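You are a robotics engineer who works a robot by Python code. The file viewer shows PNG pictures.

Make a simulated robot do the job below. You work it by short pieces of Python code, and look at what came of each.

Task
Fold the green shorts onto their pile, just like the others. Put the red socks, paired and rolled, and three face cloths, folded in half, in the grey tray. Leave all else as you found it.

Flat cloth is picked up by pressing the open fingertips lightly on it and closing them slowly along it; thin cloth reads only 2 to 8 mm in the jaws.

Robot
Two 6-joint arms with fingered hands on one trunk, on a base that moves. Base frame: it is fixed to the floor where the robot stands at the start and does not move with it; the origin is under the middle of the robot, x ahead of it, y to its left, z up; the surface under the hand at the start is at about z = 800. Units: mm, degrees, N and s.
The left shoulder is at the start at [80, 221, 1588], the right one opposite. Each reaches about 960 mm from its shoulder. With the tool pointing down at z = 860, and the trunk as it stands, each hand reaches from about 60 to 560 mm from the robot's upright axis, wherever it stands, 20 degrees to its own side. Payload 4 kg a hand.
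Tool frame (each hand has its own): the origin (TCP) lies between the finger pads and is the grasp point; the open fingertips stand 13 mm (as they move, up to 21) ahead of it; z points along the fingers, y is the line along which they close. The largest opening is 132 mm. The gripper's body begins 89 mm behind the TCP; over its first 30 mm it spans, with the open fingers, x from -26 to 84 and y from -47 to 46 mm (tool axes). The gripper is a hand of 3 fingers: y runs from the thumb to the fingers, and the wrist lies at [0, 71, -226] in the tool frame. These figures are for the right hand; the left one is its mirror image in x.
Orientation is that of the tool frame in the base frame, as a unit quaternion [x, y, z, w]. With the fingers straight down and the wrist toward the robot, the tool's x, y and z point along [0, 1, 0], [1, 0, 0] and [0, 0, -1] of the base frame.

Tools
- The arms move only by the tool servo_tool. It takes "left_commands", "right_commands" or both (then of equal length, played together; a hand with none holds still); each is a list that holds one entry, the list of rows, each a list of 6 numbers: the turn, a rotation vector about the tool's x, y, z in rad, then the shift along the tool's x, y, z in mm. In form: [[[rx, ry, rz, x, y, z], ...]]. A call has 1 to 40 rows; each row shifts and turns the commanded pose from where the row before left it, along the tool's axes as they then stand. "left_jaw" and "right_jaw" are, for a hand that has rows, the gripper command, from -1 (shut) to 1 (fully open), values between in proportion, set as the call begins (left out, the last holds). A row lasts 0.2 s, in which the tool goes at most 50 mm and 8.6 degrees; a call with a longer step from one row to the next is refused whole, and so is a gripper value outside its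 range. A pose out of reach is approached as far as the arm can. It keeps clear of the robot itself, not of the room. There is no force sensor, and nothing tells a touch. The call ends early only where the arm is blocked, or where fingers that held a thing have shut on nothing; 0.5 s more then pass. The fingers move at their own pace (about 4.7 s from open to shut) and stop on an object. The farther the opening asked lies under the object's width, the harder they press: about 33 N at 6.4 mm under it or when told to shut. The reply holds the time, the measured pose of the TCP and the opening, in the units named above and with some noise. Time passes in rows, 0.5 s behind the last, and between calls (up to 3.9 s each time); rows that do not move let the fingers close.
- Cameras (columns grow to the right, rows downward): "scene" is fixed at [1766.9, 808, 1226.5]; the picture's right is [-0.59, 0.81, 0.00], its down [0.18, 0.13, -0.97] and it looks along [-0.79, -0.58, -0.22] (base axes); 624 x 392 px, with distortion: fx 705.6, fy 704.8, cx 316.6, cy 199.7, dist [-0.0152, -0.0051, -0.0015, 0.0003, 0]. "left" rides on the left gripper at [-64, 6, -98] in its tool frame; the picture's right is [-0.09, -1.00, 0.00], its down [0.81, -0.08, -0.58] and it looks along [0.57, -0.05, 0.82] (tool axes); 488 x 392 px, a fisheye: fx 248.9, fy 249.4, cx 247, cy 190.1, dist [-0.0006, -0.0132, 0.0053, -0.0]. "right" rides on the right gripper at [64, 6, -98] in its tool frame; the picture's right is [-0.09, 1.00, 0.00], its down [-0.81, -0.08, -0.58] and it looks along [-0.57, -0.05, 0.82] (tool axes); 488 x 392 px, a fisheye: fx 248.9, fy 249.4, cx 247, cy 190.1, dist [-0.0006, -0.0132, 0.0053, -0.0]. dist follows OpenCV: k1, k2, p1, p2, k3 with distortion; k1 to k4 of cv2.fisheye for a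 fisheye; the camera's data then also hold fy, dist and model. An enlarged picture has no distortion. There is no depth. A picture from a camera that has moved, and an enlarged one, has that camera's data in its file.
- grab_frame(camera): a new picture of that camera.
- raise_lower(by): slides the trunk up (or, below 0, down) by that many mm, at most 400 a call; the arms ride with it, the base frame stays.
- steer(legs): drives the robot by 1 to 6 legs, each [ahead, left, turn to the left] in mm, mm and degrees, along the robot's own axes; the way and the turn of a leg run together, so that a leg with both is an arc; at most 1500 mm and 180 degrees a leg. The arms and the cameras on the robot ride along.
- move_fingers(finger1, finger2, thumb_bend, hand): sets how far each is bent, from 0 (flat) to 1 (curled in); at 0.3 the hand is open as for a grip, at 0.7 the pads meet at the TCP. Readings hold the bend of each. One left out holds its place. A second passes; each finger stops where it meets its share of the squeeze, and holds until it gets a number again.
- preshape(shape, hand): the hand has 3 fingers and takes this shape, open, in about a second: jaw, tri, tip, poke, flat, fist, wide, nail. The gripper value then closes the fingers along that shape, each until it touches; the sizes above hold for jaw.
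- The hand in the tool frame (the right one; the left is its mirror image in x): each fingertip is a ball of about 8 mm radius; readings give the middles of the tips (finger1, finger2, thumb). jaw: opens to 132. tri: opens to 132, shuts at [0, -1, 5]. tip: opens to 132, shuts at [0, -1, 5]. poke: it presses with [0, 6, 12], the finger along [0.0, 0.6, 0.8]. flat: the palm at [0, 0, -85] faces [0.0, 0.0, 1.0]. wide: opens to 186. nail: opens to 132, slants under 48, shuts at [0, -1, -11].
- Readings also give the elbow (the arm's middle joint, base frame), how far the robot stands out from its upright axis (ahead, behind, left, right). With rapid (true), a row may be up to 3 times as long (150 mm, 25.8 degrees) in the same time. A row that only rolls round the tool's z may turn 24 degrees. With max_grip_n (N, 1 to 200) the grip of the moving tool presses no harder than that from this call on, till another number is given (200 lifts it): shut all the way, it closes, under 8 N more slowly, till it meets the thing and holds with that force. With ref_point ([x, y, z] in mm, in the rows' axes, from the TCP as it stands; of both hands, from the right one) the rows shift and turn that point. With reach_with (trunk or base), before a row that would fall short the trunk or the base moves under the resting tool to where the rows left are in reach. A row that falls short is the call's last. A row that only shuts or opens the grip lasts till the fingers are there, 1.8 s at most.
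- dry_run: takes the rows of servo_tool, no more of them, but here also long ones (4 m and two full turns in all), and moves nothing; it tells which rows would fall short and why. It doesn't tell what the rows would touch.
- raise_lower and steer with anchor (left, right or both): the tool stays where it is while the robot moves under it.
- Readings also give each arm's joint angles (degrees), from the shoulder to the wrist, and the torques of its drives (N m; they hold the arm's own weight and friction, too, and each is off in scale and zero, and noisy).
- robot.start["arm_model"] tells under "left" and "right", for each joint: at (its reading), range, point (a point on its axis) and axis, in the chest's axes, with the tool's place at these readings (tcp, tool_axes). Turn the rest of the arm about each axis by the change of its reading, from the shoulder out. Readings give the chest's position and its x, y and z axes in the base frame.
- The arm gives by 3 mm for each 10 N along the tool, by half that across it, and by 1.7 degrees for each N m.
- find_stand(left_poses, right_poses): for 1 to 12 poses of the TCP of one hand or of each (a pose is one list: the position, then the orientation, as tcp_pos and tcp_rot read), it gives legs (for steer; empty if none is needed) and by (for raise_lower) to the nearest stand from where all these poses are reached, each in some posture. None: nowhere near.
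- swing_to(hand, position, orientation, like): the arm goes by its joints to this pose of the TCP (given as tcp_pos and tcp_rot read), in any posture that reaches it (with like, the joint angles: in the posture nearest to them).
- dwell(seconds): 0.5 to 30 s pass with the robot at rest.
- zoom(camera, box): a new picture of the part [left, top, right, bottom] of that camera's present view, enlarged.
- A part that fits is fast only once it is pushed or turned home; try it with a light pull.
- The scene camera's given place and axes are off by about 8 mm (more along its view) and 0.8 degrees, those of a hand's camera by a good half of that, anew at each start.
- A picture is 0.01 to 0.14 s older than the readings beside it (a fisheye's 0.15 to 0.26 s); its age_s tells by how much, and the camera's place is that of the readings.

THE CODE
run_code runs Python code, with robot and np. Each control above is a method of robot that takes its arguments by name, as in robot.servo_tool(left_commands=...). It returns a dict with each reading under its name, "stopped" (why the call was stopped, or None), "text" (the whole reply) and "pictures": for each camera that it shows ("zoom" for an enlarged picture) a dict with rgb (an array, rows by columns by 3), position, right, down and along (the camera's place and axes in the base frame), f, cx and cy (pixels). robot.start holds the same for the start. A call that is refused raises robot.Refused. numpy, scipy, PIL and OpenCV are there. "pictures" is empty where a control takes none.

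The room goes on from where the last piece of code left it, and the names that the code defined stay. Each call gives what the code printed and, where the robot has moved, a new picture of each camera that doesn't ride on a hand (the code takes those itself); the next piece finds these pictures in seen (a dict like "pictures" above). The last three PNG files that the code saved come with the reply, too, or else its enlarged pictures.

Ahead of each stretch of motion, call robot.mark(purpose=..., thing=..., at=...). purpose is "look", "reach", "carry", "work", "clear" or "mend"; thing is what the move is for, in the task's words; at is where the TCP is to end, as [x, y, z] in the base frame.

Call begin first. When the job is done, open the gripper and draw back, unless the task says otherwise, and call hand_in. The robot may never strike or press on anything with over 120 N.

Request:
begin()

```text
The code runs in /workdir/runs/start0.
time_s: 0.0
left_tcp_pos: [484.2, 82.5, 899.7]
left_tcp_rot: [0.708, 0.706, 0.0, 0.0]
left_finger_gap: 131.7
left_shape: jaw
left_bend: [0.3, 0.3, 0.3]
left_fingertips: [[-12.5, 74.1, 4.8], [12.0, 73.4, 5.0], [0.2, -74.4, 4.0]]
left_joint angles: [-16.2, 21.3, 0.0, 53.7, 11.2, -113.3, 17.0]
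left_joint torques: [0.3, 12.46, -0.84, 4.13, 0.15, -0.65, 0.32]
left_elbow: [245.0, 173.0, 1252.0]
right_tcp_pos: [389.0, -413.2, 897.7]
right_tcp_rot: [0.706, 0.708, 0.001, 0.001]
right_finger_gap: 131.7
right_shape: jaw
right_bend: [0.3, 0.3, 0.3]
right_fingertips: [[11.8, 74.0, 5.8], [-11.8, 73.4, 4.5], [-0.4, -75.1, 3.6]]
right_joint angles: [26.9, 8.4, 0.0, 71.5, -18.8, -115.2, -29.6]
right_joint torques: [-0.06, 9.41, 0.49, 8.29, -0.15, -0.51, 0.02]
right_elbow: [162.0, -263.0, 1222.0]
trunk travel left (down, up): [-840.0, 0.0]
robot x, y, heading: [0.7, -2.3, -0.2]
stands out: [620.0, 290.0, 310.0, 470.0]
chest position: [3.7, -1.2, 1587.4]
chest axes: [[1.0, 0.0, -0.0023], [0.0, 1.0, 0.0008], [0.0023, -0.0008, 1.0]]
at 0 s; pictures: scene
```

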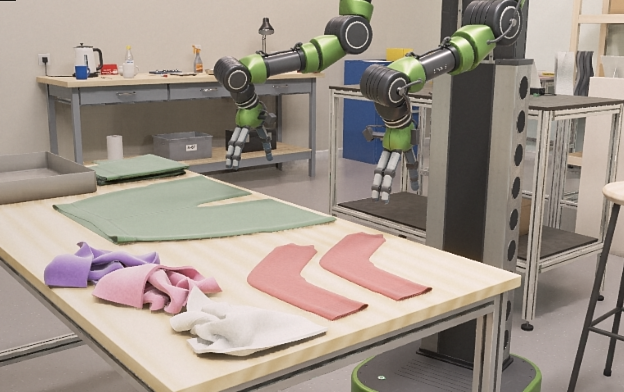

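```python
from PIL import Image
import json
print(robot.start.keys())
print(robot.start['arm_model'])
def save(p,name):
    Image.fromarray(p['rgb']).save(name)
L=robot.grab_frame(camera='left'); R=robot.grab_frame(camera='right')
print(L['text'])
for k,v in L['pictures']['left'].items():
    if k!='rgb': print(k,v)
for k,v in robot.start['pictures']['scene'].items():
    if k!='rgb': print(k,v)
def up(p,name,s=2):
    im=Image.fromarray(p['rgb']); im.resize((im.width*s,im.height*s),Image.LANCZOS).save(name)
up(L['pictures']['left'],'l.png');up(R['pictures']['right'],'r.png');up(robot.start['pictures']['scene'],'s.png')
```

```text
dict_keys(['stopped', 'text', 'time_s', 'left_tcp_pos', 'left_tcp_rot', 'left_finger_gap', 'left_shape', 'left_bend', 'left_fingertips', 'left_joint angles', 'left_joint torques', 'left_elbow', 'right_tcp_pos', 'right_tcp_rot', 'right_finger_gap', 'right_shape', 'right_bend', 'right_fingertips', 'right_joint angles', 'right_joint torques', 'right_elbow', 'trunk travel left (down, up)', 'robot x, y, heading', 'stands out', 'chest position', 'chest axes', 'pictures', 'arm_model'])
{'left': {'at': [-16.23, 21.3, 0.0, 53.69, 11.25, -113.35, 17.0], 'range': [[-107.0, 107.0], [-66.0, 124.0], [0.0, 0.0], [2.0, 147.0], [-164.0, 164.0], [-115.0, 115.0], [-172.0, 172.0]], 'point': [[76.1, 222.1, 103.8], [76.3, 222.1, 0.1], [115.8, 210.6, -104.6], [241.8, 173.9, -335.0], [334.0, 147.0, -399.8], [549.8, 84.2, -459.5], [505.0, 84.2, -513.3]], 'axis': [[-0.0023, 0.0008, 1.0], [-0.2795, -0.9601, 0.0001], [0.0, 0.0, 0.0], [-0.2795, -0.9601, 0.0001], [-0.928, 0.2701, 0.2568], [-0.226, -0.9557, 0.1886], [0.6398, 0.0003, 0.7685]], 'slides': [False, False, False, False, False, False, False], 'tcp': [480.0, 83.9, -685.4], 'tool_axes': [[0.0014, 1.0, -0.0016], [1.0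, -0.0014, 0.0038], [0.0038, -0.0016, -1.0]]}, 'right': {'at': [26.94, 8.41, 0.0, 71.52, -18.77, -115.23, -29.62], 'range': [[-107.0, 107.0], [-66.0, 124.0], [0.0, 0.0], [2.0, 147.0], [-164.0, 164.0], [-115.0, 115.0], [-172.0, 172.0]], 'point': [[76.1, -219.5, 104.1], [76.3, -219.6, 0.5], [91.2, -227.1, -110.8], [159.5, -261.7, -364.7], [249.8, -307.6, -420.9], [454.1, -411.4, -461.1], [409.4, -411.5, -515.0]], 'axis': [[0.0023, -0.0008, -1.0], [-0.453, -0.8915, -0.0004], [0.0, 0.0, 0.0], [-0.453, -0.8915, -0.0004], [0.8782, -0.4462, -0.1725], [-0.3795, -0.8693, 0.3167], [-0.6378, -0.0022, -0.7702]], 'slides': [False, False, False, False, False, False, False], 'tcp': [384.8, -411.8, -687.1], 'tool_axes': [[-0.0014, 1.0, -0.0017], [1.0, 0.0014, 0.0065], [0.0065, -0.0017, -1.0]]}}
taken
position [490.3  18.1 997.7]
right [-0.9958 -0.0913  0.0013]
down [-0.0739  0.8139  0.5763]
along [-0.0537  0.5738 -0.8173]
f 248.9
cx 247.0
cy 190.1
fy 249.4
dist [-0.0006 -0.0132  0.0053 -0.    ]
model fisheye
age_s 0.208
position [1766.9  808.  1226.5]
right [-0.5904  0.8071  0.    ]
down [ 0.1793  0.1311 -0.975 ]
along [-0.787  -0.5756 -0.2221]
f 705.6
cx 316.6
cy 199.7
fy 704.8
dist [-0.0152 -0.0051 -0.0015  0.0003  0.    ]
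model radial
age_s 0.075
at 0 s; pictures: l.png, r.png, s.png
```

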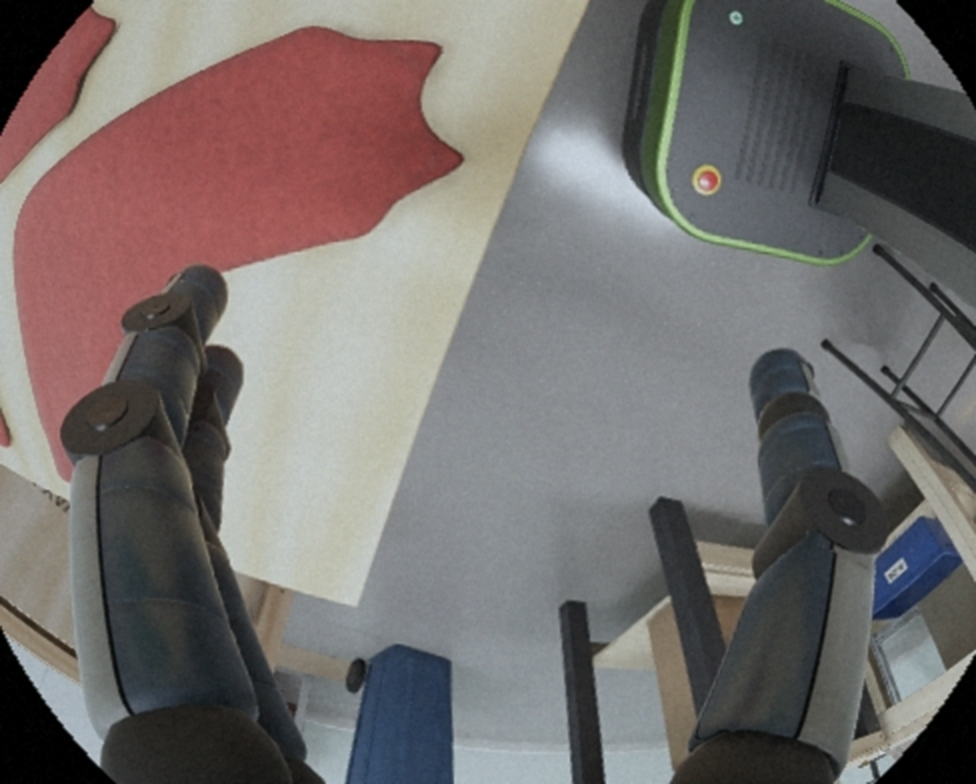

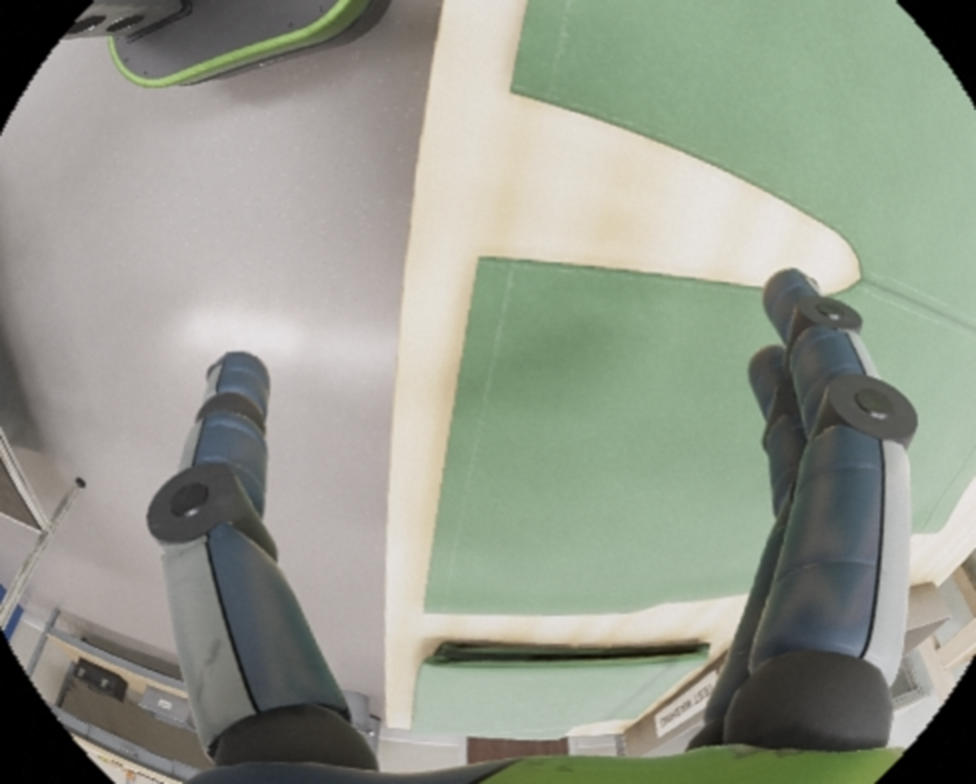

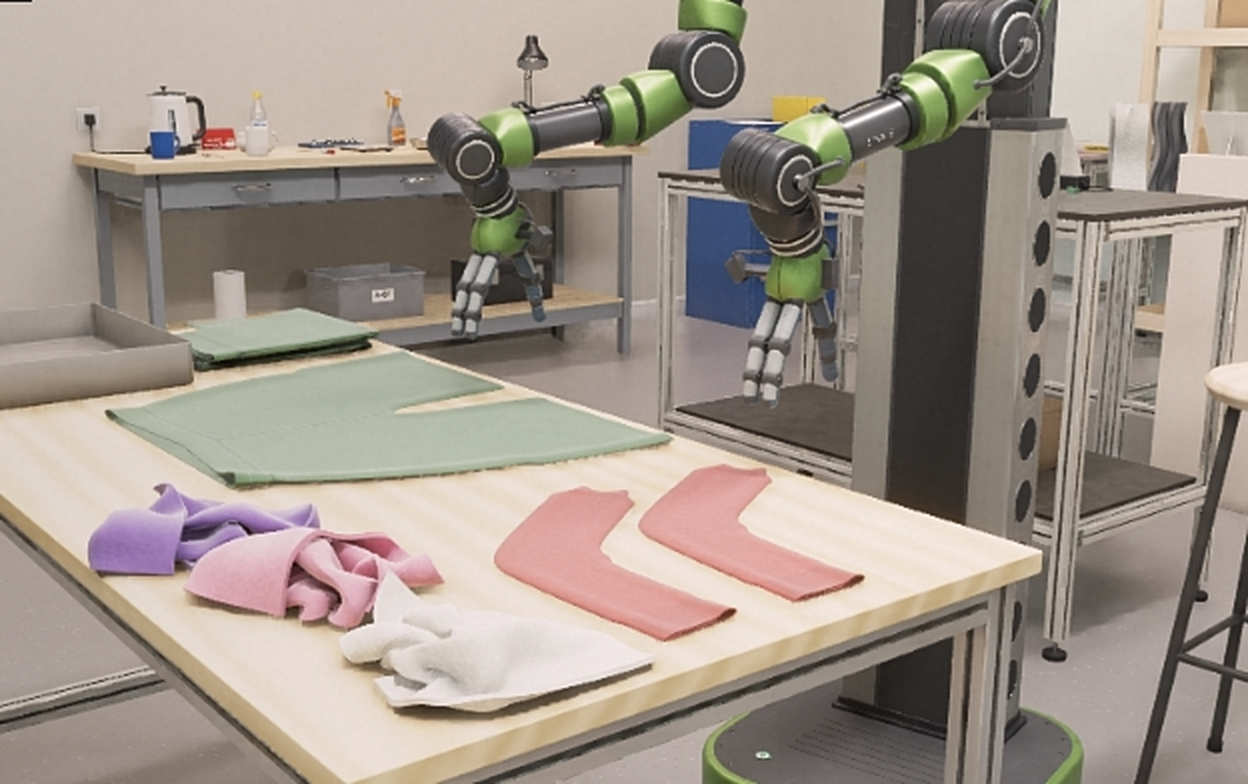

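```python
z1=robot.zoom(camera='scene',box=[80,135,200,200])
print(z1['pictures']['zoom']['rgb'].shape, {k:v for k,v in z1['pictures']['zoom'].items() if k!='rgb'})
save(z1['pictures']['zoom'],'z1.png')
z2=robot.zoom(camera='scene',box=[30,225,340,370]);save(z2['pictures']['zoom'],'z2.png')
z3=robot.zoom(camera='right',box=[190,290,400,392]);save(z3['pictures']['zoom'],'z3.png')
```

```text
(388, 624, 3) {'position': array([1766.9,  808. , 1226.5]), 'right': array([-0.5904,  0.8071,  0.    ]), 'down': array([ 0.1793,  0.1311, -0.975 ]), 'along': array([-0.787 , -0.5756, -0.2221]), 'f': 3654.1, 'cx': 1227.9, 'cy': 360.8, 'age_s': 0.075}
at 0 s; pictures: z1.png, z2.png, z3.png
```

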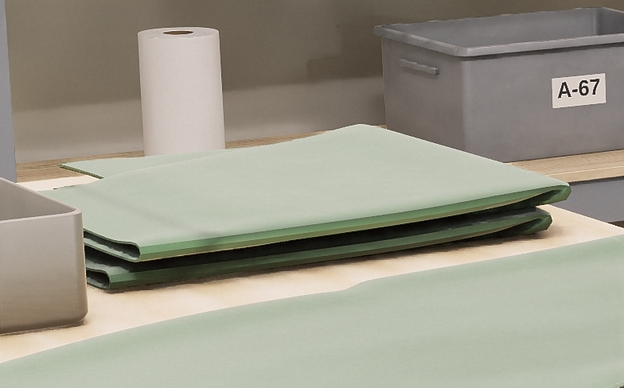

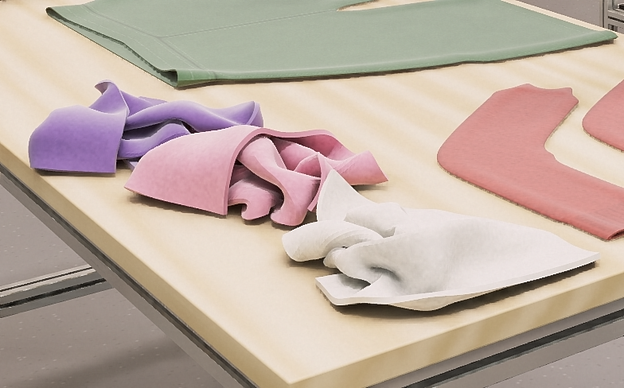

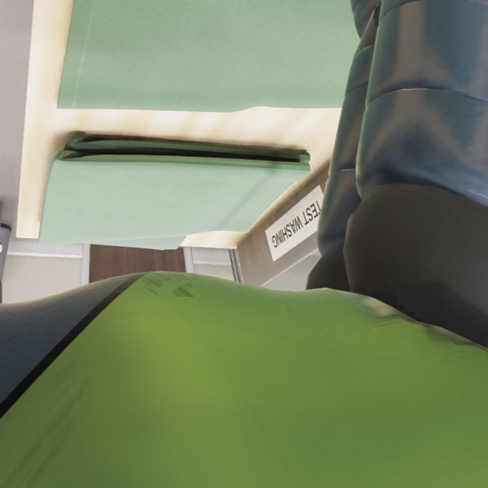

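```python
import cv2
from scipy.spatial.transform import Rotation as Rot
from PIL import ImageDraw
def proj(p,X):
    X=np.asarray(X,float); d=X-np.asarray(p['position'])
    x=d@np.asarray(p['right']); y=d@np.asarray(p['down']); z=d@np.asarray(p['along'])
    fx=p['f']; fy=p.get('fy',fx); m=p.get('model',None)
    if m=='fisheye':
        r=np.hypot(x,y); th=np.arctan2(r,z); k=p['dist']
        td=th*(1+k[0]*th**2+k[1]*th**4+k[2]*th**6+k[3]*th**8)
        s=td/np.maximum(r,1e-9); u=fx*x*s+p['cx']; v=fy*y*s+p['cy']
        bad=th>1.5
    else:
        zz=np.maximum(z,1e-6); a=x/zz;b=y/zz; bad=z<1
        if m=='radial':
            k=p['dist']; r2=a*a+b*b; q=1+k[0]*r2+k[1]*r2**2+k[4]*r2**3
            bad=bad|(r2>1)
            a,b=a*q+2*k[2]*a*b+k[3]*(r2+2*a*a), b*q+k[2]*(r2+2*b*b)+2*k[3]*a*b
        u=fx*a+p['cx']; v=fy*b+p['cy']
    u=np.where(bad,-10,u); v=np.where(bad,-10,v)
    return np.stack([u,v],-1)
def ray(p,uv):
    uv=np.asarray(uv,float).reshape(-1,1,2)
    K=np.array([[p['f'],0,p['cx']],[0,p.get('fy',p['f']),p['cy']],[0,0,1]])
    m=p.get('model',None)
    if m=='fisheye':
        a=(uv[:,0,0]-K[0,2])/K[0,0]; b=(uv[:,0,1]-K[1,2])/K[1,1]; td=np.hypot(a,b); th=td.copy(); k=p['dist']
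        for i in range(20): th=td/(1+k[0]*th**2+k[1]*th**4+k[2]*th**6+k[3]*th**8)
        s=np.sin(th)/np.maximum(td,1e-9); c=np.stack([a*s,b*s,np.cos(th)],-1)
    else:
        n=cv2.undistortPoints(uv,K,np.array(p['dist']) if m=='radial' else None)[:,0]
        c=np.c_[n,np.ones(len(n))]
    M=np.array([p['right'],p['down'],p['along']]); d=c@M
    return d/np.linalg.norm(d,axis=1,keepdims=True)
def onz(p,uv,z=800):
    d=ray(p,uv); o=np.asarray(p['position']); t=(z-o[2])/d[:,2]
    return np.round(o+d*t[:,None],1)
def tri(pairs):
    A=np.zeros((3,3));b=np.zeros(3);rs=[]
    for p,uv in pairs:
        d=ray(p,uv)[0];o=np.asarray(p['position']);M=np.eye(3)-np.outer(d,d);A+=M;b+=M@o;rs.append((M,o))
    X=np.linalg.solve(A,b); return X.round(1),[round(float(np.linalg.norm(M@(X-o))),1) for M,o in rs]
def ortho(p,xr,yr,z=800,s=1.0,name=None,grid=100,pts=None):
    # up = +x, left = +y
    xs=np.arange(xr[1],xr[0],-1/s); ys=np.arange(yr[1],yr[0],-1/s)
    Y,X=np.meshgrid(ys,xs); P=np.stack([X,Y,np.full_like(X,z)],-1)
    uv=proj(p,P).astype(np.float32)
    im=cv2.remap(p['rgb'],uv[...,0],uv[...,1],cv2.INTER_CUBIC)
    I=Image.fromarray(im)
    if grid:
        D=ImageDraw.Draw(I,'RGBA')
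        for x in range(int(np.ceil(xr[0]/grid))*grid,int(xr[1])+1,grid):
            r=(xr[1]-x)*s; D.line([(0,r),(I.width,r)],fill=(0,0,255,70)); D.text((2,r+1),str(x),fill=(0,0,200,255))
        for y in range(int(np.ceil(yr[0]/grid))*grid,int(yr[1])+1,grid):
            c=(yr[1]-y)*s; D.line([(c,0),(c,I.height)],fill=(0,0,255,70)); D.text((c+2,2),str(y),fill=(0,0,200,255))
        if pts is not None:
            for q in pts:
                r=(xr[1]-q[0])*s;c=(yr[1]-q[1])*s; D.ellipse([c-3,r-3,c+3,r+3],outline=(255,0,0,255))
    if name: I.save(name)
    return I
S0=robot.start['pictures']['scene'];L0=L['pictures']['left'];R0=R['pictures']['right']
ortho(S0,(250,1400),(-1250,600),s=0.8,name='a.png')
ortho(R0,(250,1100),(-1250,0),s=0.8,name='b.png')
ortho(L0,(250,900),(-200,600),s=1,name='c.png')
```

```text
at 0 s; pictures: a.png, b.png, c.png
```

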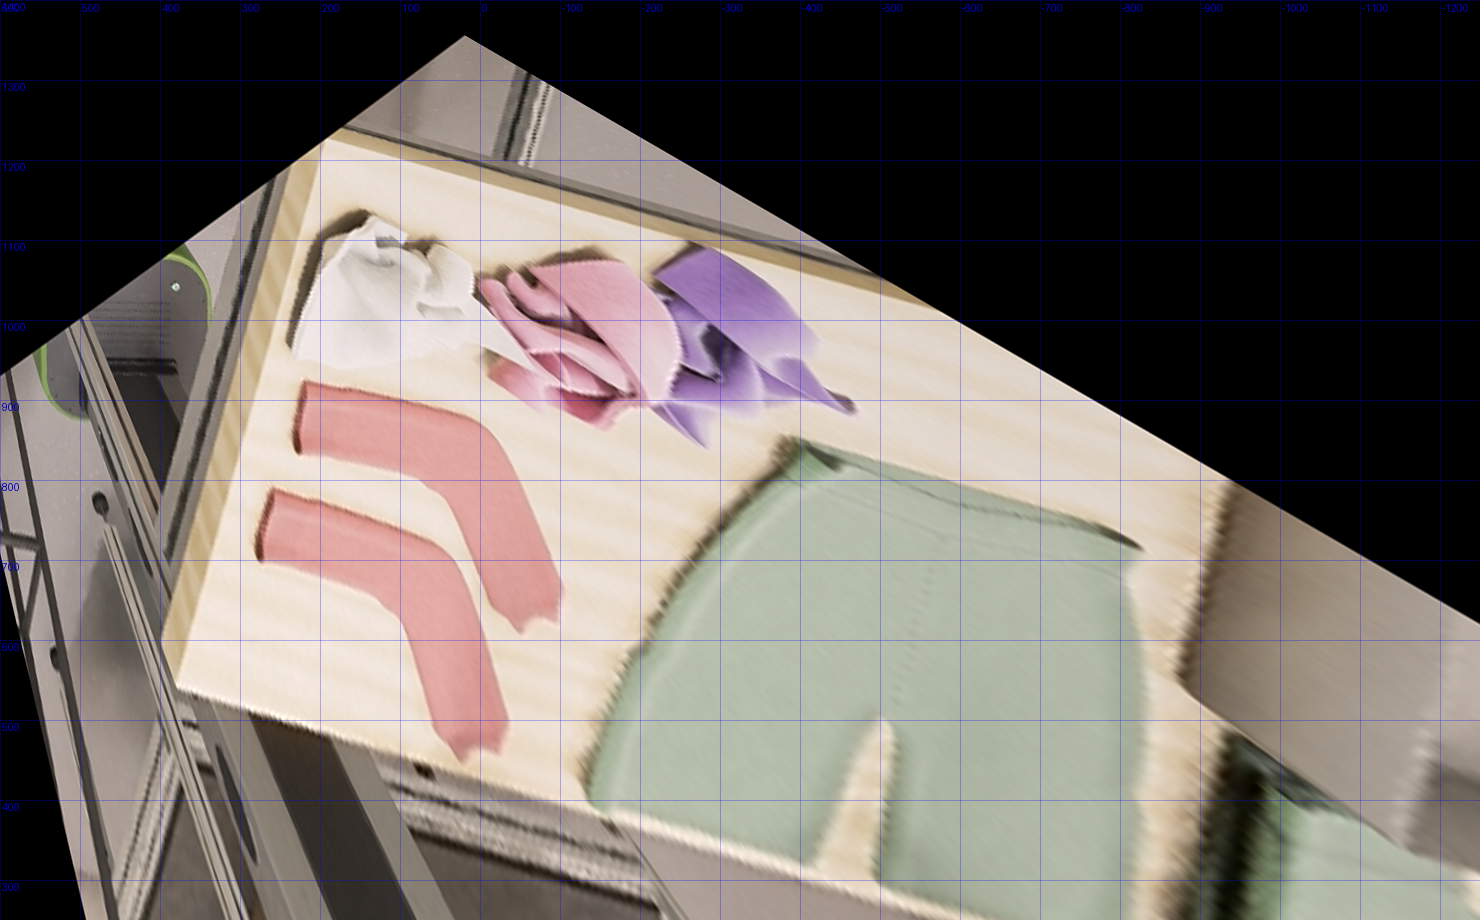

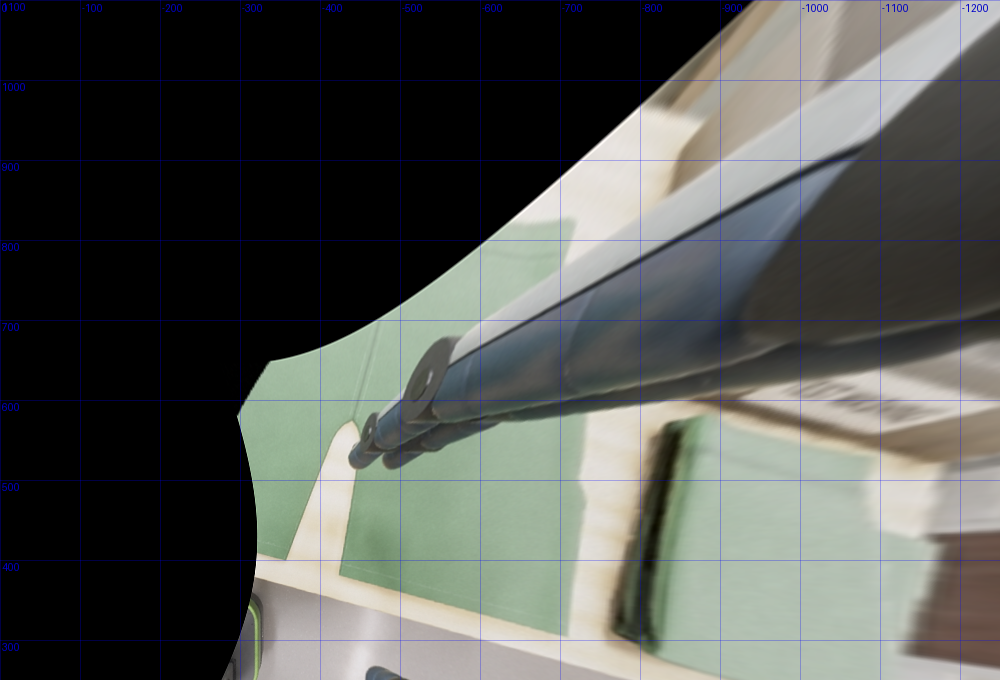

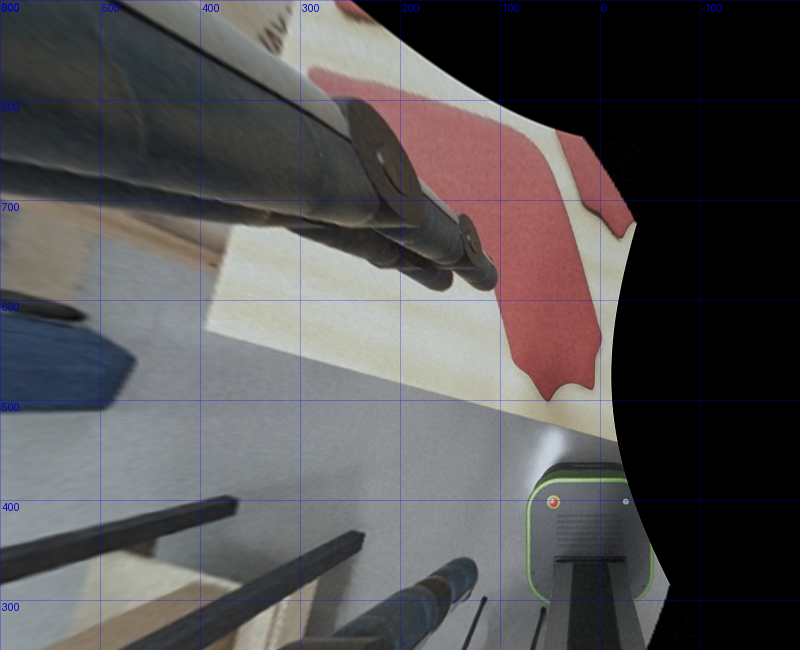

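```python
st=robot.start
def tips(r,h):
    Rm=Rot.from_quat(r[h+'_tcp_rot']).as_matrix(); return np.array(r[h+'_tcp_pos'])+np.array(r[h+'_fingertips'])@Rm.T
for h in ('left','right'):
    print(h,tips(st,h).round(1),proj(S0,tips(st,h)).round(1))
za=robot.zoom(camera='scene',box=[340,150,444,215])['pictures']['zoom'];save(za,'z1.png')
zb=robot.zoom(camera='scene',box=[200,120,304,185])['pictures']['zoom'];save(zb,'z2.png')
zc=robot.zoom(camera='scene',box=[235,220,445,330])['pictures']['zoom'];save(zc,'z3.png')
for z,h in((za,'left'),(zb,'right')): print(proj(z,tips(st,h)).round(1))
```

```text
left [[558.3  69.8 894.9]
 [557.6  94.3 894.7]
 [409.8  82.9 895.7]] [[373.9 204.5]
 [384.4 206.1]
 [414.4 192.5]]
right [[ 463.  -401.2  892.1]
 [ 462.4 -424.8  893.4]
 [ 313.9 -413.8  893.9]] [[235.7 173.7]
 [229.  172.1]
 [269.5 164.3]]
[[203.8 325.2]
 [266.1 335.1]
 [445.1 253.9]]
[[214.2 320.6]
 [174.3 311.5]
 [416.2 264.6]]
at 0 s; pictures: z1.png, z2.png, z3.png
```

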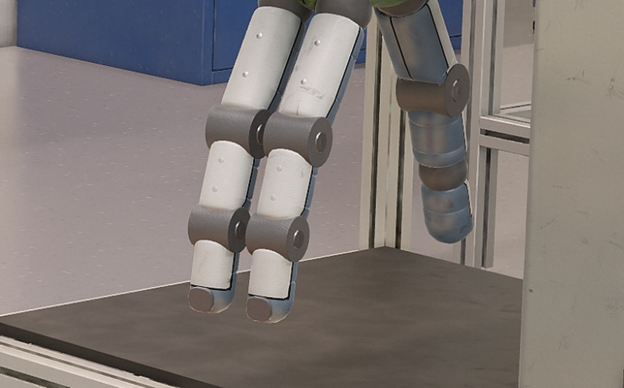

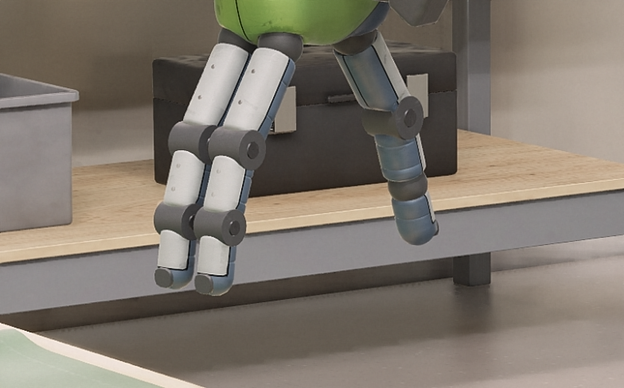

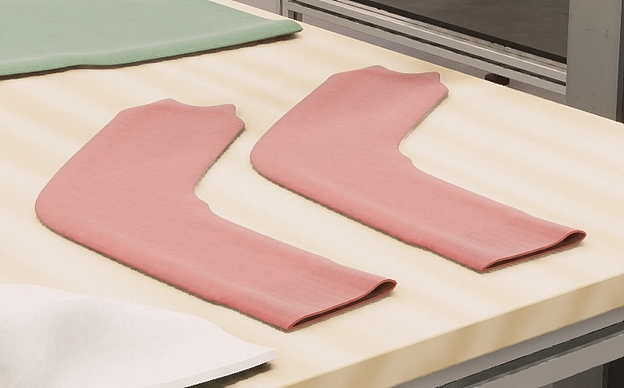

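```python
zd=robot.zoom(camera='scene',box=[180,165,345,240])['pictures']['zoom'];save(zd,'z1.png')
ze=robot.zoom(camera='scene',box=[30,165,195,255])['pictures']['zoom'];save(ze,'z2.png')
zf=robot.zoom(camera='scene',box=[0,135,125,215])['pictures']['zoom'];save(zf,'z3.png')
```

```text
at 0 s; pictures: z1.png, z2.png, z3.png
```

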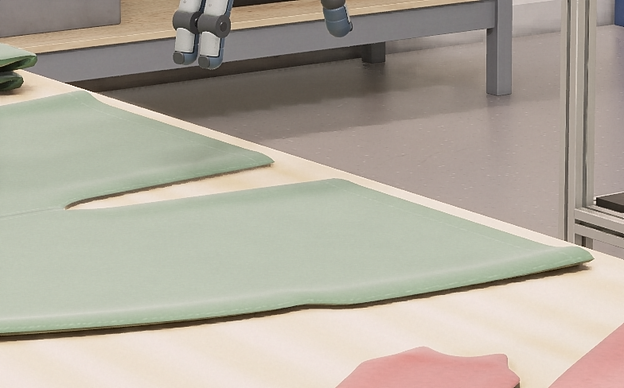

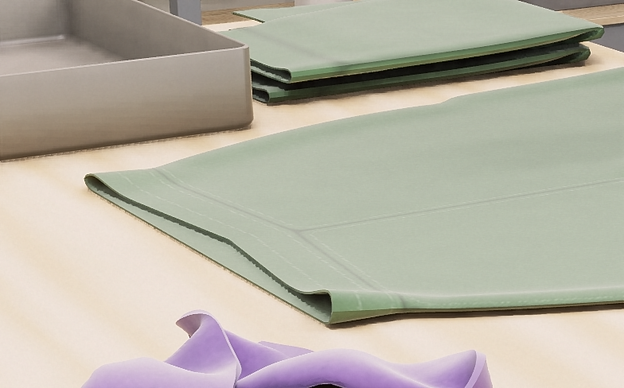

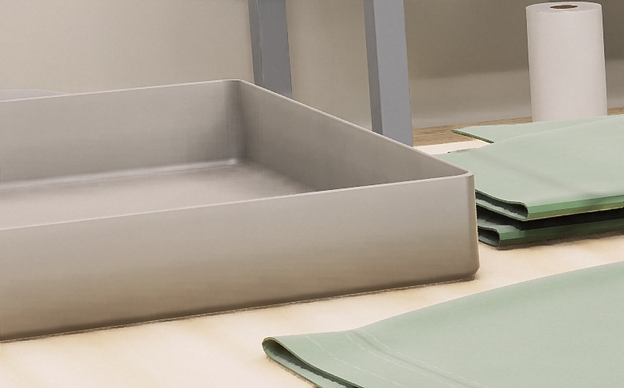

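```python
from scipy.optimize import least_squares
def corr(p,c):
    # c: rotvec (cam axes, rad), shift (cam axes)
    M=np.array([p['right'],p['down'],p['along']],float).T
    u,_,vt=np.linalg.svd(M); M=u@vt
    M2=M@Rot.from_rotvec(c[:3]).as_matrix(); q=dict(p)
    q['right'],q['down'],q['along']=M2.T; q['position']=np.asarray(p['position'])+M@c[3:6]; return q
tl=tips(st,'left');tr=tips(st,'right')
known=[(za,(212,293),tl[0]),(za,(270,302),tl[1]),(za,(449,222),tl[2]),(zb,(215,277),tr[0]),(zb,(175,271),tr[1]),(zb,(417,227),tr[2])]
h2=lambda u,v:((u+.5)/2-.5,(v+.5)/2-.5)
# landmarks: (height above table, [(cam,pic,uv)])
lm=[(0,[('s',S0,h2(1041,548)),('l',L0,h2(358,605))]),
    (4,[('s',zc,(438,73)),('l',L0,h2(462,158))]),
    (4,[('s',zc,(377,66)),('l',L0,h2(440,45))]),
    (4,[('s',zd,(273,162)),('r',R0,h2(479,257))]),
    (6,[('s',zd,(340,179)),('r',R0,h2(511,92))]),
    (4,[('s',zd,(66,206)),('r',R0,h2(861,272))]),
    (6,[('s',zd,(84,91)),('r',R0,h2(425,611))]),
    (6,[('s',ze,(86,178)),('r',R0,h2(941,532))]),
]
X0=[onz(o[1][1],o[1][2],800+h)[0,:2] for h,o in lm]
def res(v):
    C={'s':v[:6],'l':v[6:12],'r':v[12:18]}; zt=v[18]; r=[]
    for p,uv,X in known: r+=list((proj(corr(p,C['s']),X)-uv)/p['f']/0.001)
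    for i,(h,o) in enumerate(lm):
        X=[*v[19+2*i:21+2*i],zt+h]
        for c,p,uv in o: r+=list((proj(corr(p,C[c]),X)-uv)/p['f']/(0.0012 if c=='s' else 0.004))
    r+=list(C['s']/np.array([.01]*3+[6,6,12]))+list(C['l']/np.array([.006]*3+[3,3,5]))+list(C['r']/np.array([.006]*3+[3,3,5]))+[(zt-800)/8]
    return np.array(r)
o=least_squares(res,np.r_[np.zeros(18),800,np.ravel(X0)],x_scale='jac')
v=o.x;print(v[:18].reshape(3,6).round(4),v[18]);print(v[19:].reshape(-1,2).round()); print(res(v).round(1))
CC={'scene':v[:6],'left':v[6:12],'right':v[12:18]}
ZT=v[18]
ortho(corr(S0,CC['scene']),(150,1350),(-1250,500),z=ZT+3,s=0.8,name='a.png')
```

```text
[[-6.8000e-03  6.0000e-04 -1.0600e-02 -1.9911e+00  2.9428e+00  6.6970e+00]
 [ 8.0000e-04  2.3000e-03 -1.9000e-03  2.1740e-01  1.0379e+00  4.7057e+00]
 [ 6.4000e-03 -7.5000e-03  1.9000e-03 -2.3953e+00 -1.1716e+00 -3.4720e+00]] 801.028180065953
[[ 565.  386.]
 [ 498.   55.]
 [ 510.   11.]
 [ 379. -418.]
 [ 397. -352.]
 [ 568. -432.]
 [ 304. -688.]
 [ 799. -698.]]
[-0.9 -0.3  0.2  0.1  0.5  0.3  0.3  0.6  0.3 -0.3  0.5 -0.3 -0.1  1.1
  0.4 -0.3 -0.5 -1.   0.   0.3  0.4 -0.9 -0.1 -0.1  1.3 -0.5  0.4  0.3
 -2.4 -1.1 -0.5 -0.6  1.2  0.4  0.5  0.6 -0.7  1.  -0.4 -0.3 -0.3  0.8
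 -0.9 -0.7 -0.7  0.1 -1.1 -0.3  0.5  0.6  0.1  0.4 -0.3  0.1  0.3  0.9
  1.1 -1.3  0.3 -0.8 -0.4 -0.7  0.1]
at 0 s; pictures: a.png
```

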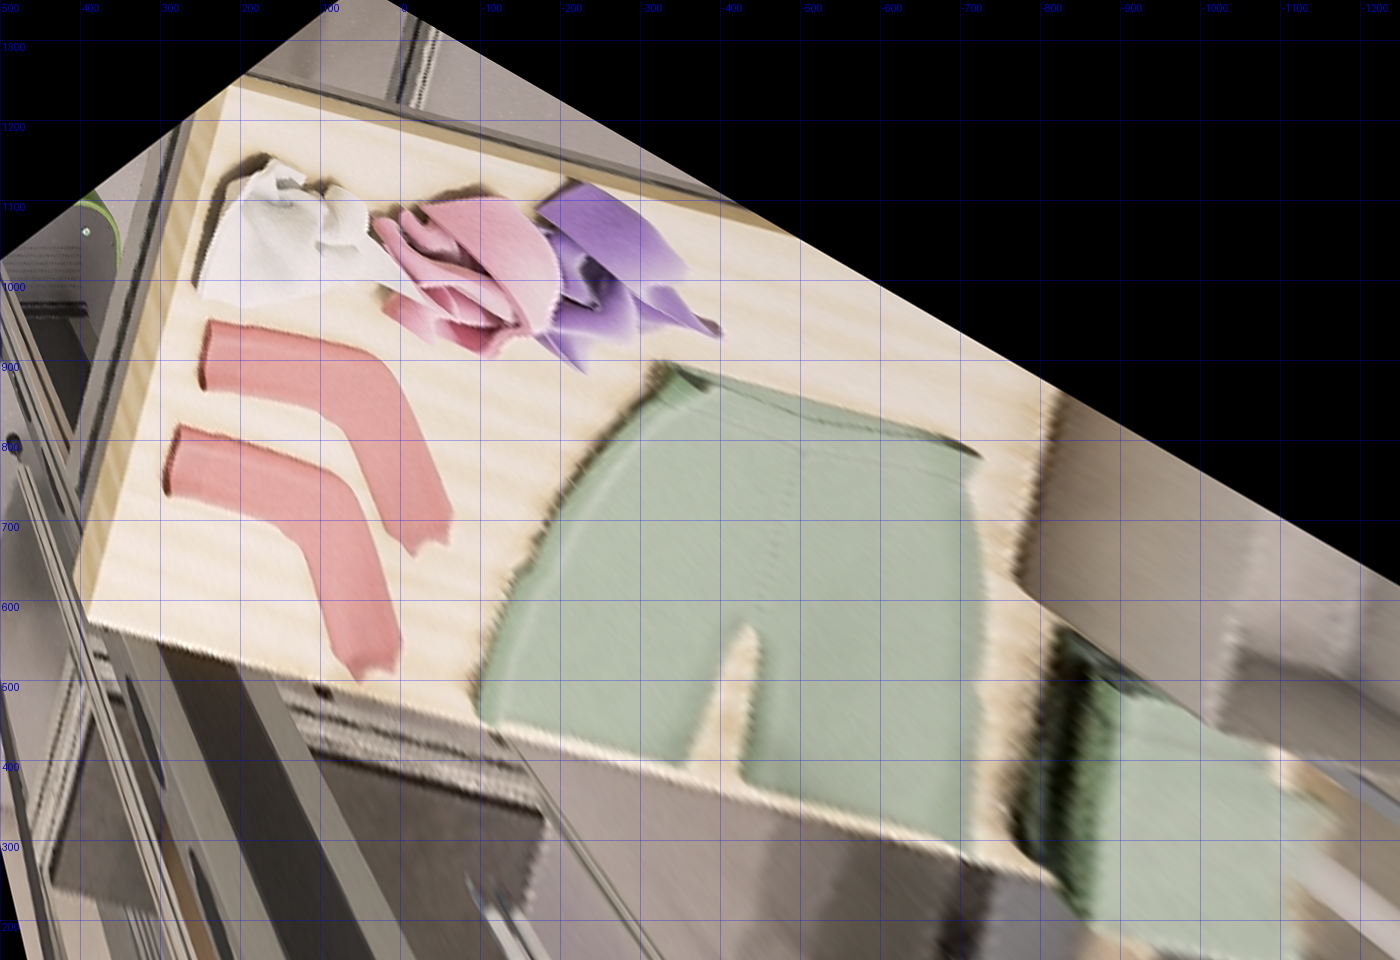

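```python
import time
Sc=corr(S0,CC['scene'])
e=onz(Sc,[h2(1041,548),h2(700,445),h2(380,341)],ZT);print(e)
e2=onz(corr(R0,CC['right']),[h2(440,20),h2(410,240),h2(388,600),h2(385,728)],ZT);print(e2)
e3=onz(corr(L0,CC['left']),[h2(358,605),h2(470,290),h2(585,5)],ZT);print(e3)
P=np.r_[e,e2,e3]; k=np.polyfit(P[:,1],P[:,0],1); print(np.degrees(np.arctan(k[0])))
TH=-np.degrees(np.arctan(k[0]))
RT=Rot.from_euler('z',TH,degrees=True).as_matrix()   # table->base
def B(p): return np.asarray(p,float)@RT.T
def T(p): return np.asarray(p,float)@RT
print(T(P).round())
def tcam(p,name=None):
    # corrected camera, expressed in the table frame
    q=corr(p,CC[name]) if name else dict(p)
    for k in('position','right','down','along'): q[k]=T(q[k])
    return q
ST=tcam(S0,'scene')
for z in (100,150,200,250): print(z,onz(ST,[(2,357),(80,337)],z))
for X in ([500,-1000,150],[500,-500,150],[500,0,150],[800,-500,150],[1090,-1000,150],[500,450,150]): print(X,proj(ST,X).round())
ortho(ST,(350,1250),(-1150,600),z=ZT+3,s=0.8,name='a.png')
zg=robot.zoom(camera='scene',box=[0,260,210,392])['pictures']['zoom'];save(zg,'z1.png')
zh=robot.zoom(camera='scene',box=[330,250,560,392])['pictures']['zoom'];save(zh,'z2.png')
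```

```text
[[ 559.6  384.6  801. ]
 [ 451.2  -60.3  801. ]
 [ 240.1 -804.7  801. ]]
[[  374.5  -320.6   801. ]
 [  350.8  -408.3   801. ]
 [  275.5  -681.6   801. ]
 [  159.9 -1079.1   801. ]]
[[565.4 387.4 801. ]
 [491.3 111.2 801. ]
 [459.6 -10.7 801. ]]
15.322789534332584
[[ 438.  519.  801.]
 [ 451.   61.  801.]
 [ 444. -713.  801.]
 [ 446. -210.  801.]
 [ 446. -301.  801.]
 [ 446. -585.  801.]
 [ 439. -998.  801.]
 [ 443.  523.  801.]
 [ 444.  237.  801.]
 [ 446.  111.  801.]]
100 [[  930.  -1237.    100. ]
 [  648.3 -1239.5   100. ]]
150 [[  954.9 -1126.6   150. ]
 [  685.7 -1129.    150. ]]
200 [[  979.8 -1016.2   200. ]
 [  723.1 -1018.5   200. ]]
250 [[1004.7 -905.8  250. ]
 [ 760.6 -908.   250. ]]
[500, -1000, 150] [143. 336.]
[500, -500, 150] [214. 390.]
[500, 0, 150] [314. 467.]
[800, -500, 150] [121. 421.]
[1090, -1000, 150] [-32. 383.]
[500, 450, 150] [449. 569.]
at 0 s; pictures: a.png, z1.png, z2.png
```

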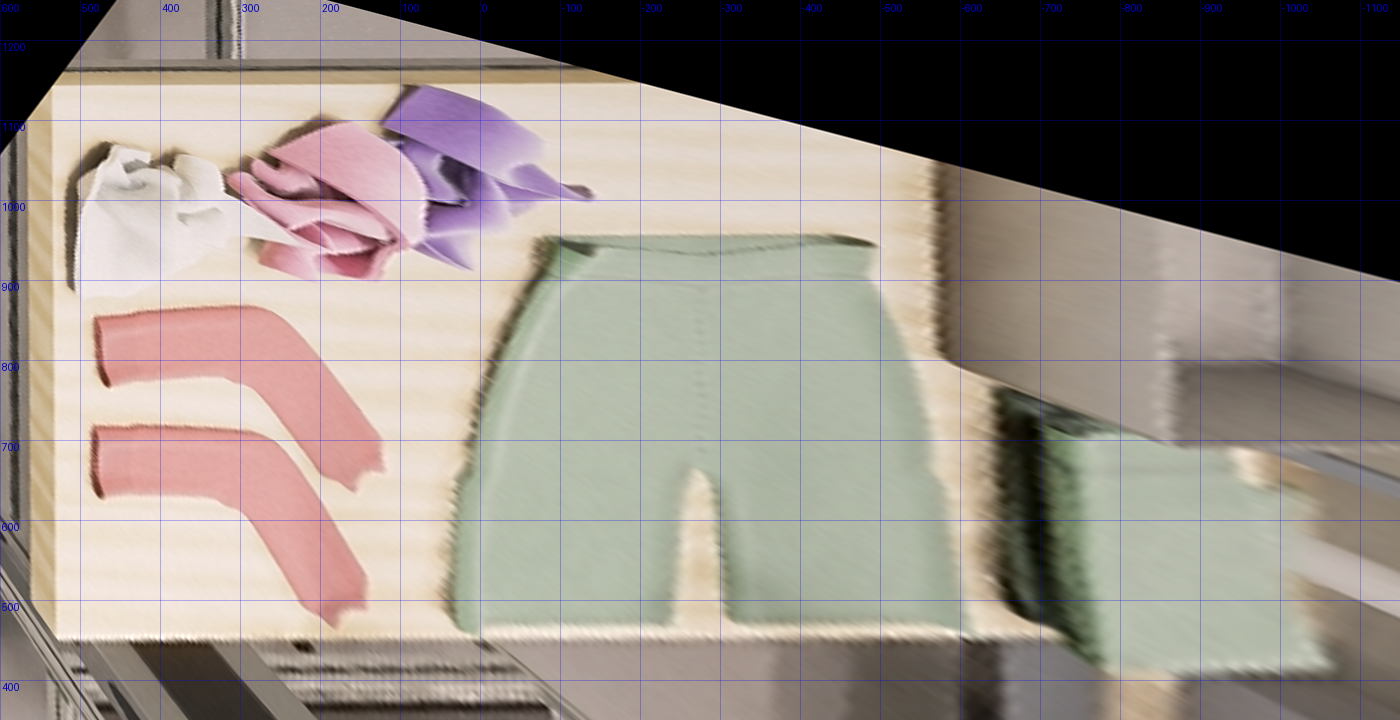

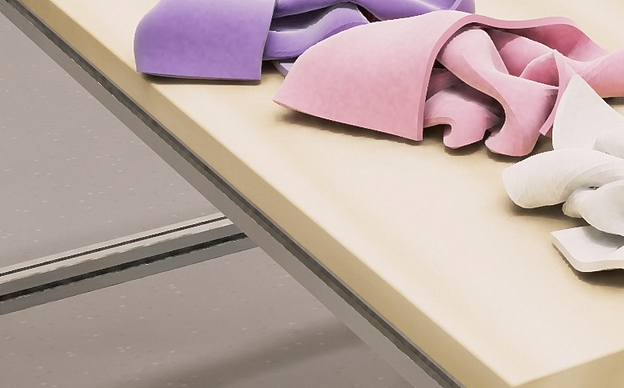

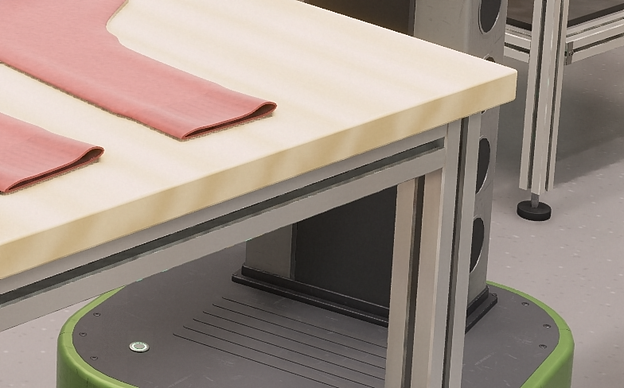

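```python
AM=st['arm_model']
def rodr(a,t):
    K=np.array([[0,-a[2],a[1]],[a[2],0,-a[0]],[-a[1],a[0],0]]); return np.eye(3)+np.sin(t)*K+(1-np.cos(t))*K@K
IDX=[0,1,3,4,5,6]
MD={}
for h in AM:
    m=AM[h]; ax=np.array(m['axis'])[IDX]; ax/=np.linalg.norm(ax,axis=1,keepdims=True)
    R0_=np.array(m['tool_axes']).T; u,_,vt=np.linalg.svd(R0_)
    MD[h]=dict(ax=ax,pt=np.array(m['point'])[IDX],at=np.array(m['at'])[IDX],rg=np.array(m['range'])[IDX],tcp=np.array(m['tcp']),R=u@vt)
def fk(h,q):
    m=MD[h]; Rm=np.eye(3); t=np.zeros(3); A=[];Pp=[]
    for i in range(6):
        A.append(Rm@m['ax'][i]); Pp.append(Rm@m['pt'][i]+t)
        Ri=rodr(m['ax'][i],np.radians(q[i]-m['at'][i])); t=t+Rm@(m['pt'][i]-Ri@m['pt'][i]); Rm=Rm@Ri
    return Rm@m['tcp']+t,Rm@m['R'],np.array(A),np.array(Pp)
def ik(h,p,Rm,q0,it=60,lim=True):
    q=np.array(q0,float); rg=MD[h]['rg']
    for k in range(it):
        x,Rr,A,Pp=fk(h,q); e=np.r_[p-x,300*Rot.from_matrix(Rm@Rr.T).as_rotvec()]
        if np.linalg.norm(e)<0.3: break
        J=np.r_[np.cross(A,x-Pp).T,300*A.T]
        dq=np.degrees(np.linalg.solve(J.T@J+30*np.eye(6),J.T@e)); dq*=min(1,25/np.abs(dq).max())
        q=q+dq
        if lim: q=np.clip(q,rg[:,0],rg[:,1])
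    return q,np.linalg.norm(e)
def margin(h,q): rg=MD[h]['rg']; return np.minimum(q-rg[:,0],rg[:,1]-q)
def ori(yaw,tilt=0,tdir=0):
    # fingers down; tool y (thumb->fingers) points along heading yaw; fingers lean by tilt toward heading tdir
    y=np.array([np.cos(np.radians(yaw)),np.sin(np.radians(yaw)),0]); z=np.array([0,0,-1.]); M=np.c_[np.cross(y,z),y,z]
    d=np.array([np.cos(np.radians(tdir)),np.sin(np.radians(tdir)),0])
    return Rot.from_rotvec(np.cross(z,d)*np.radians(tilt)).as_matrix()@M
# right arm, chest frame
for zc_ in (1588,1450,1330):
  for (x,y) in ((300,-221),(450,-221),(600,-221),(700,-221),(780,-221)):
    q=MD['right']['at'].copy(); out={}
    for sgn in (1,-1):
        q=MD['right']['at'].copy()
        for yw in range(0,241,30):
            q,e=ik('right',np.array([x,y,810-zc_]),ori(sgn*yw),q,lim=False)
            out[sgn*yw]=('%4d'%margin('right',q).min() if e<1 else '   x')+('abcdef'[margin('right',q).argmin()] if e<1 else ' ')
    print(zc_,x,' '.join(out[k] for k in sorted(out)))
print('        ',' '.join('%5d'%k for k in sorted(out)))
```

```text
1588 300 -107f  -79f   -6f   41b   46b   33e   20e   12e    9e   12e   20e   33e   46b   41b   -8f  -80f -107f
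1588 450 -100f  -69f   -7f   53f   56e   38e   26e   20e   19e   20e   26e   38e   56e   53f   -8f  -69f -100f
1588 600    x    10c    x    10c    x     x     x     x     x     x     x     x     x    10c   -5c   10c    x 
1588 700    x     x     x     x     x     x     x     x     x     x     x     x     x     x     x     x     x 
1588 780    x     x     x     x     x     x     x     x     x     x     x     x     x     x     x     x     x 
1450 300  -91f  -61f   -7f   31c   34c   15e    0e  -10e  -14e  -10e    0e   15e   33c   31c   -8f  -62f  -92f
1450 450  -82f  -51f   -7f   36f   37e   18e    2e   -8e  -12e   -8e    2e   18e   37e   35f   -8f  -52f  -82f
1450 600  -83f  -51f   -7f   35f   43e   27e   15e   11e    x    11e   15e   27e   43e   35f   -8f  -51f  -83f
1450 700    x   -97f  -23c  -17c    x     x     x     x     x     x     x     x     x    38c   -8f  -58f    x 
1450 780    x     x     x     x     x     x     x     x     x     x     x     x     x     x     x     x     x 
1330 300  -78f  -51f   -7f   10c   13c    0e  -16e  -29e  -34e  -29e  -16e    0e   13c   10c   -8f  -51f  -79f
1330 450  -70f  -42f   -7f   27f   21e    3e  -13e  -27e  -32e  -26e  -13e    3e   21e   26f   -8f  -43f  -70f
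1330 600  -71f  -42f   -7f   26f   27e   10e   -4e  -15e  -19e  -15e   -4e   11e   27e   26f   -8f  -42f  -71f
1330 700 -137d -116d  -49c  -46c  -37c  -21c    x     x     x     x     x   -21c  -37c  -46c  -49c -116d -137d
1330 780    x   -51f   -7f   32c    x     x     x     x     x     x     x     x     x    32c   -8f  -52f    x 
          -240  -210  -180  -150  -120   -90   -60   -30     0    30    60    90   120   150   180   210   240
at 0 s; pictures: none, as the robot has not moved
```

```python
def zoom(cam,box,name=None,s=1.5):
    z=robot.zoom(camera=cam,box=[int(b) for b in box])['pictures']['zoom']
    if name:
        im=Image.fromarray(z['rgb']); im.resize((int(im.width*s),int(im.height*s)),Image.LANCZOS).save(name)
    return z
p1=zoom('scene',[85,145,190,195],'z1.png',2)
p2=zoom('right',[200,305,370,380],'z2.png',2)
print(p1['rgb'].shape,p2['rgb'].shape,{k:v for k,v in p2.items() if k!='rgb'})
ortho(tcam(R0,'right'),(400,1000),(-1100,-500),z=ZT+35,s=1.5,name='a.png',grid=50)
```

```text
(388, 624, 3) (488, 488, 3) {'position': array([ 394.9, -350. ,  995.4]), 'right': array([ 0.9958, -0.0913,  0.0011]), 'down': array([-0.0754, -0.8153,  0.5741]), 'along': array([-0.0516, -0.5718, -0.8188]), 'f': 514.9, 'cx': 124.3, 'cy': -165.4, 'age_s': 0.252}
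at 0 s; pictures: z1.png, z2.png, a.png
```

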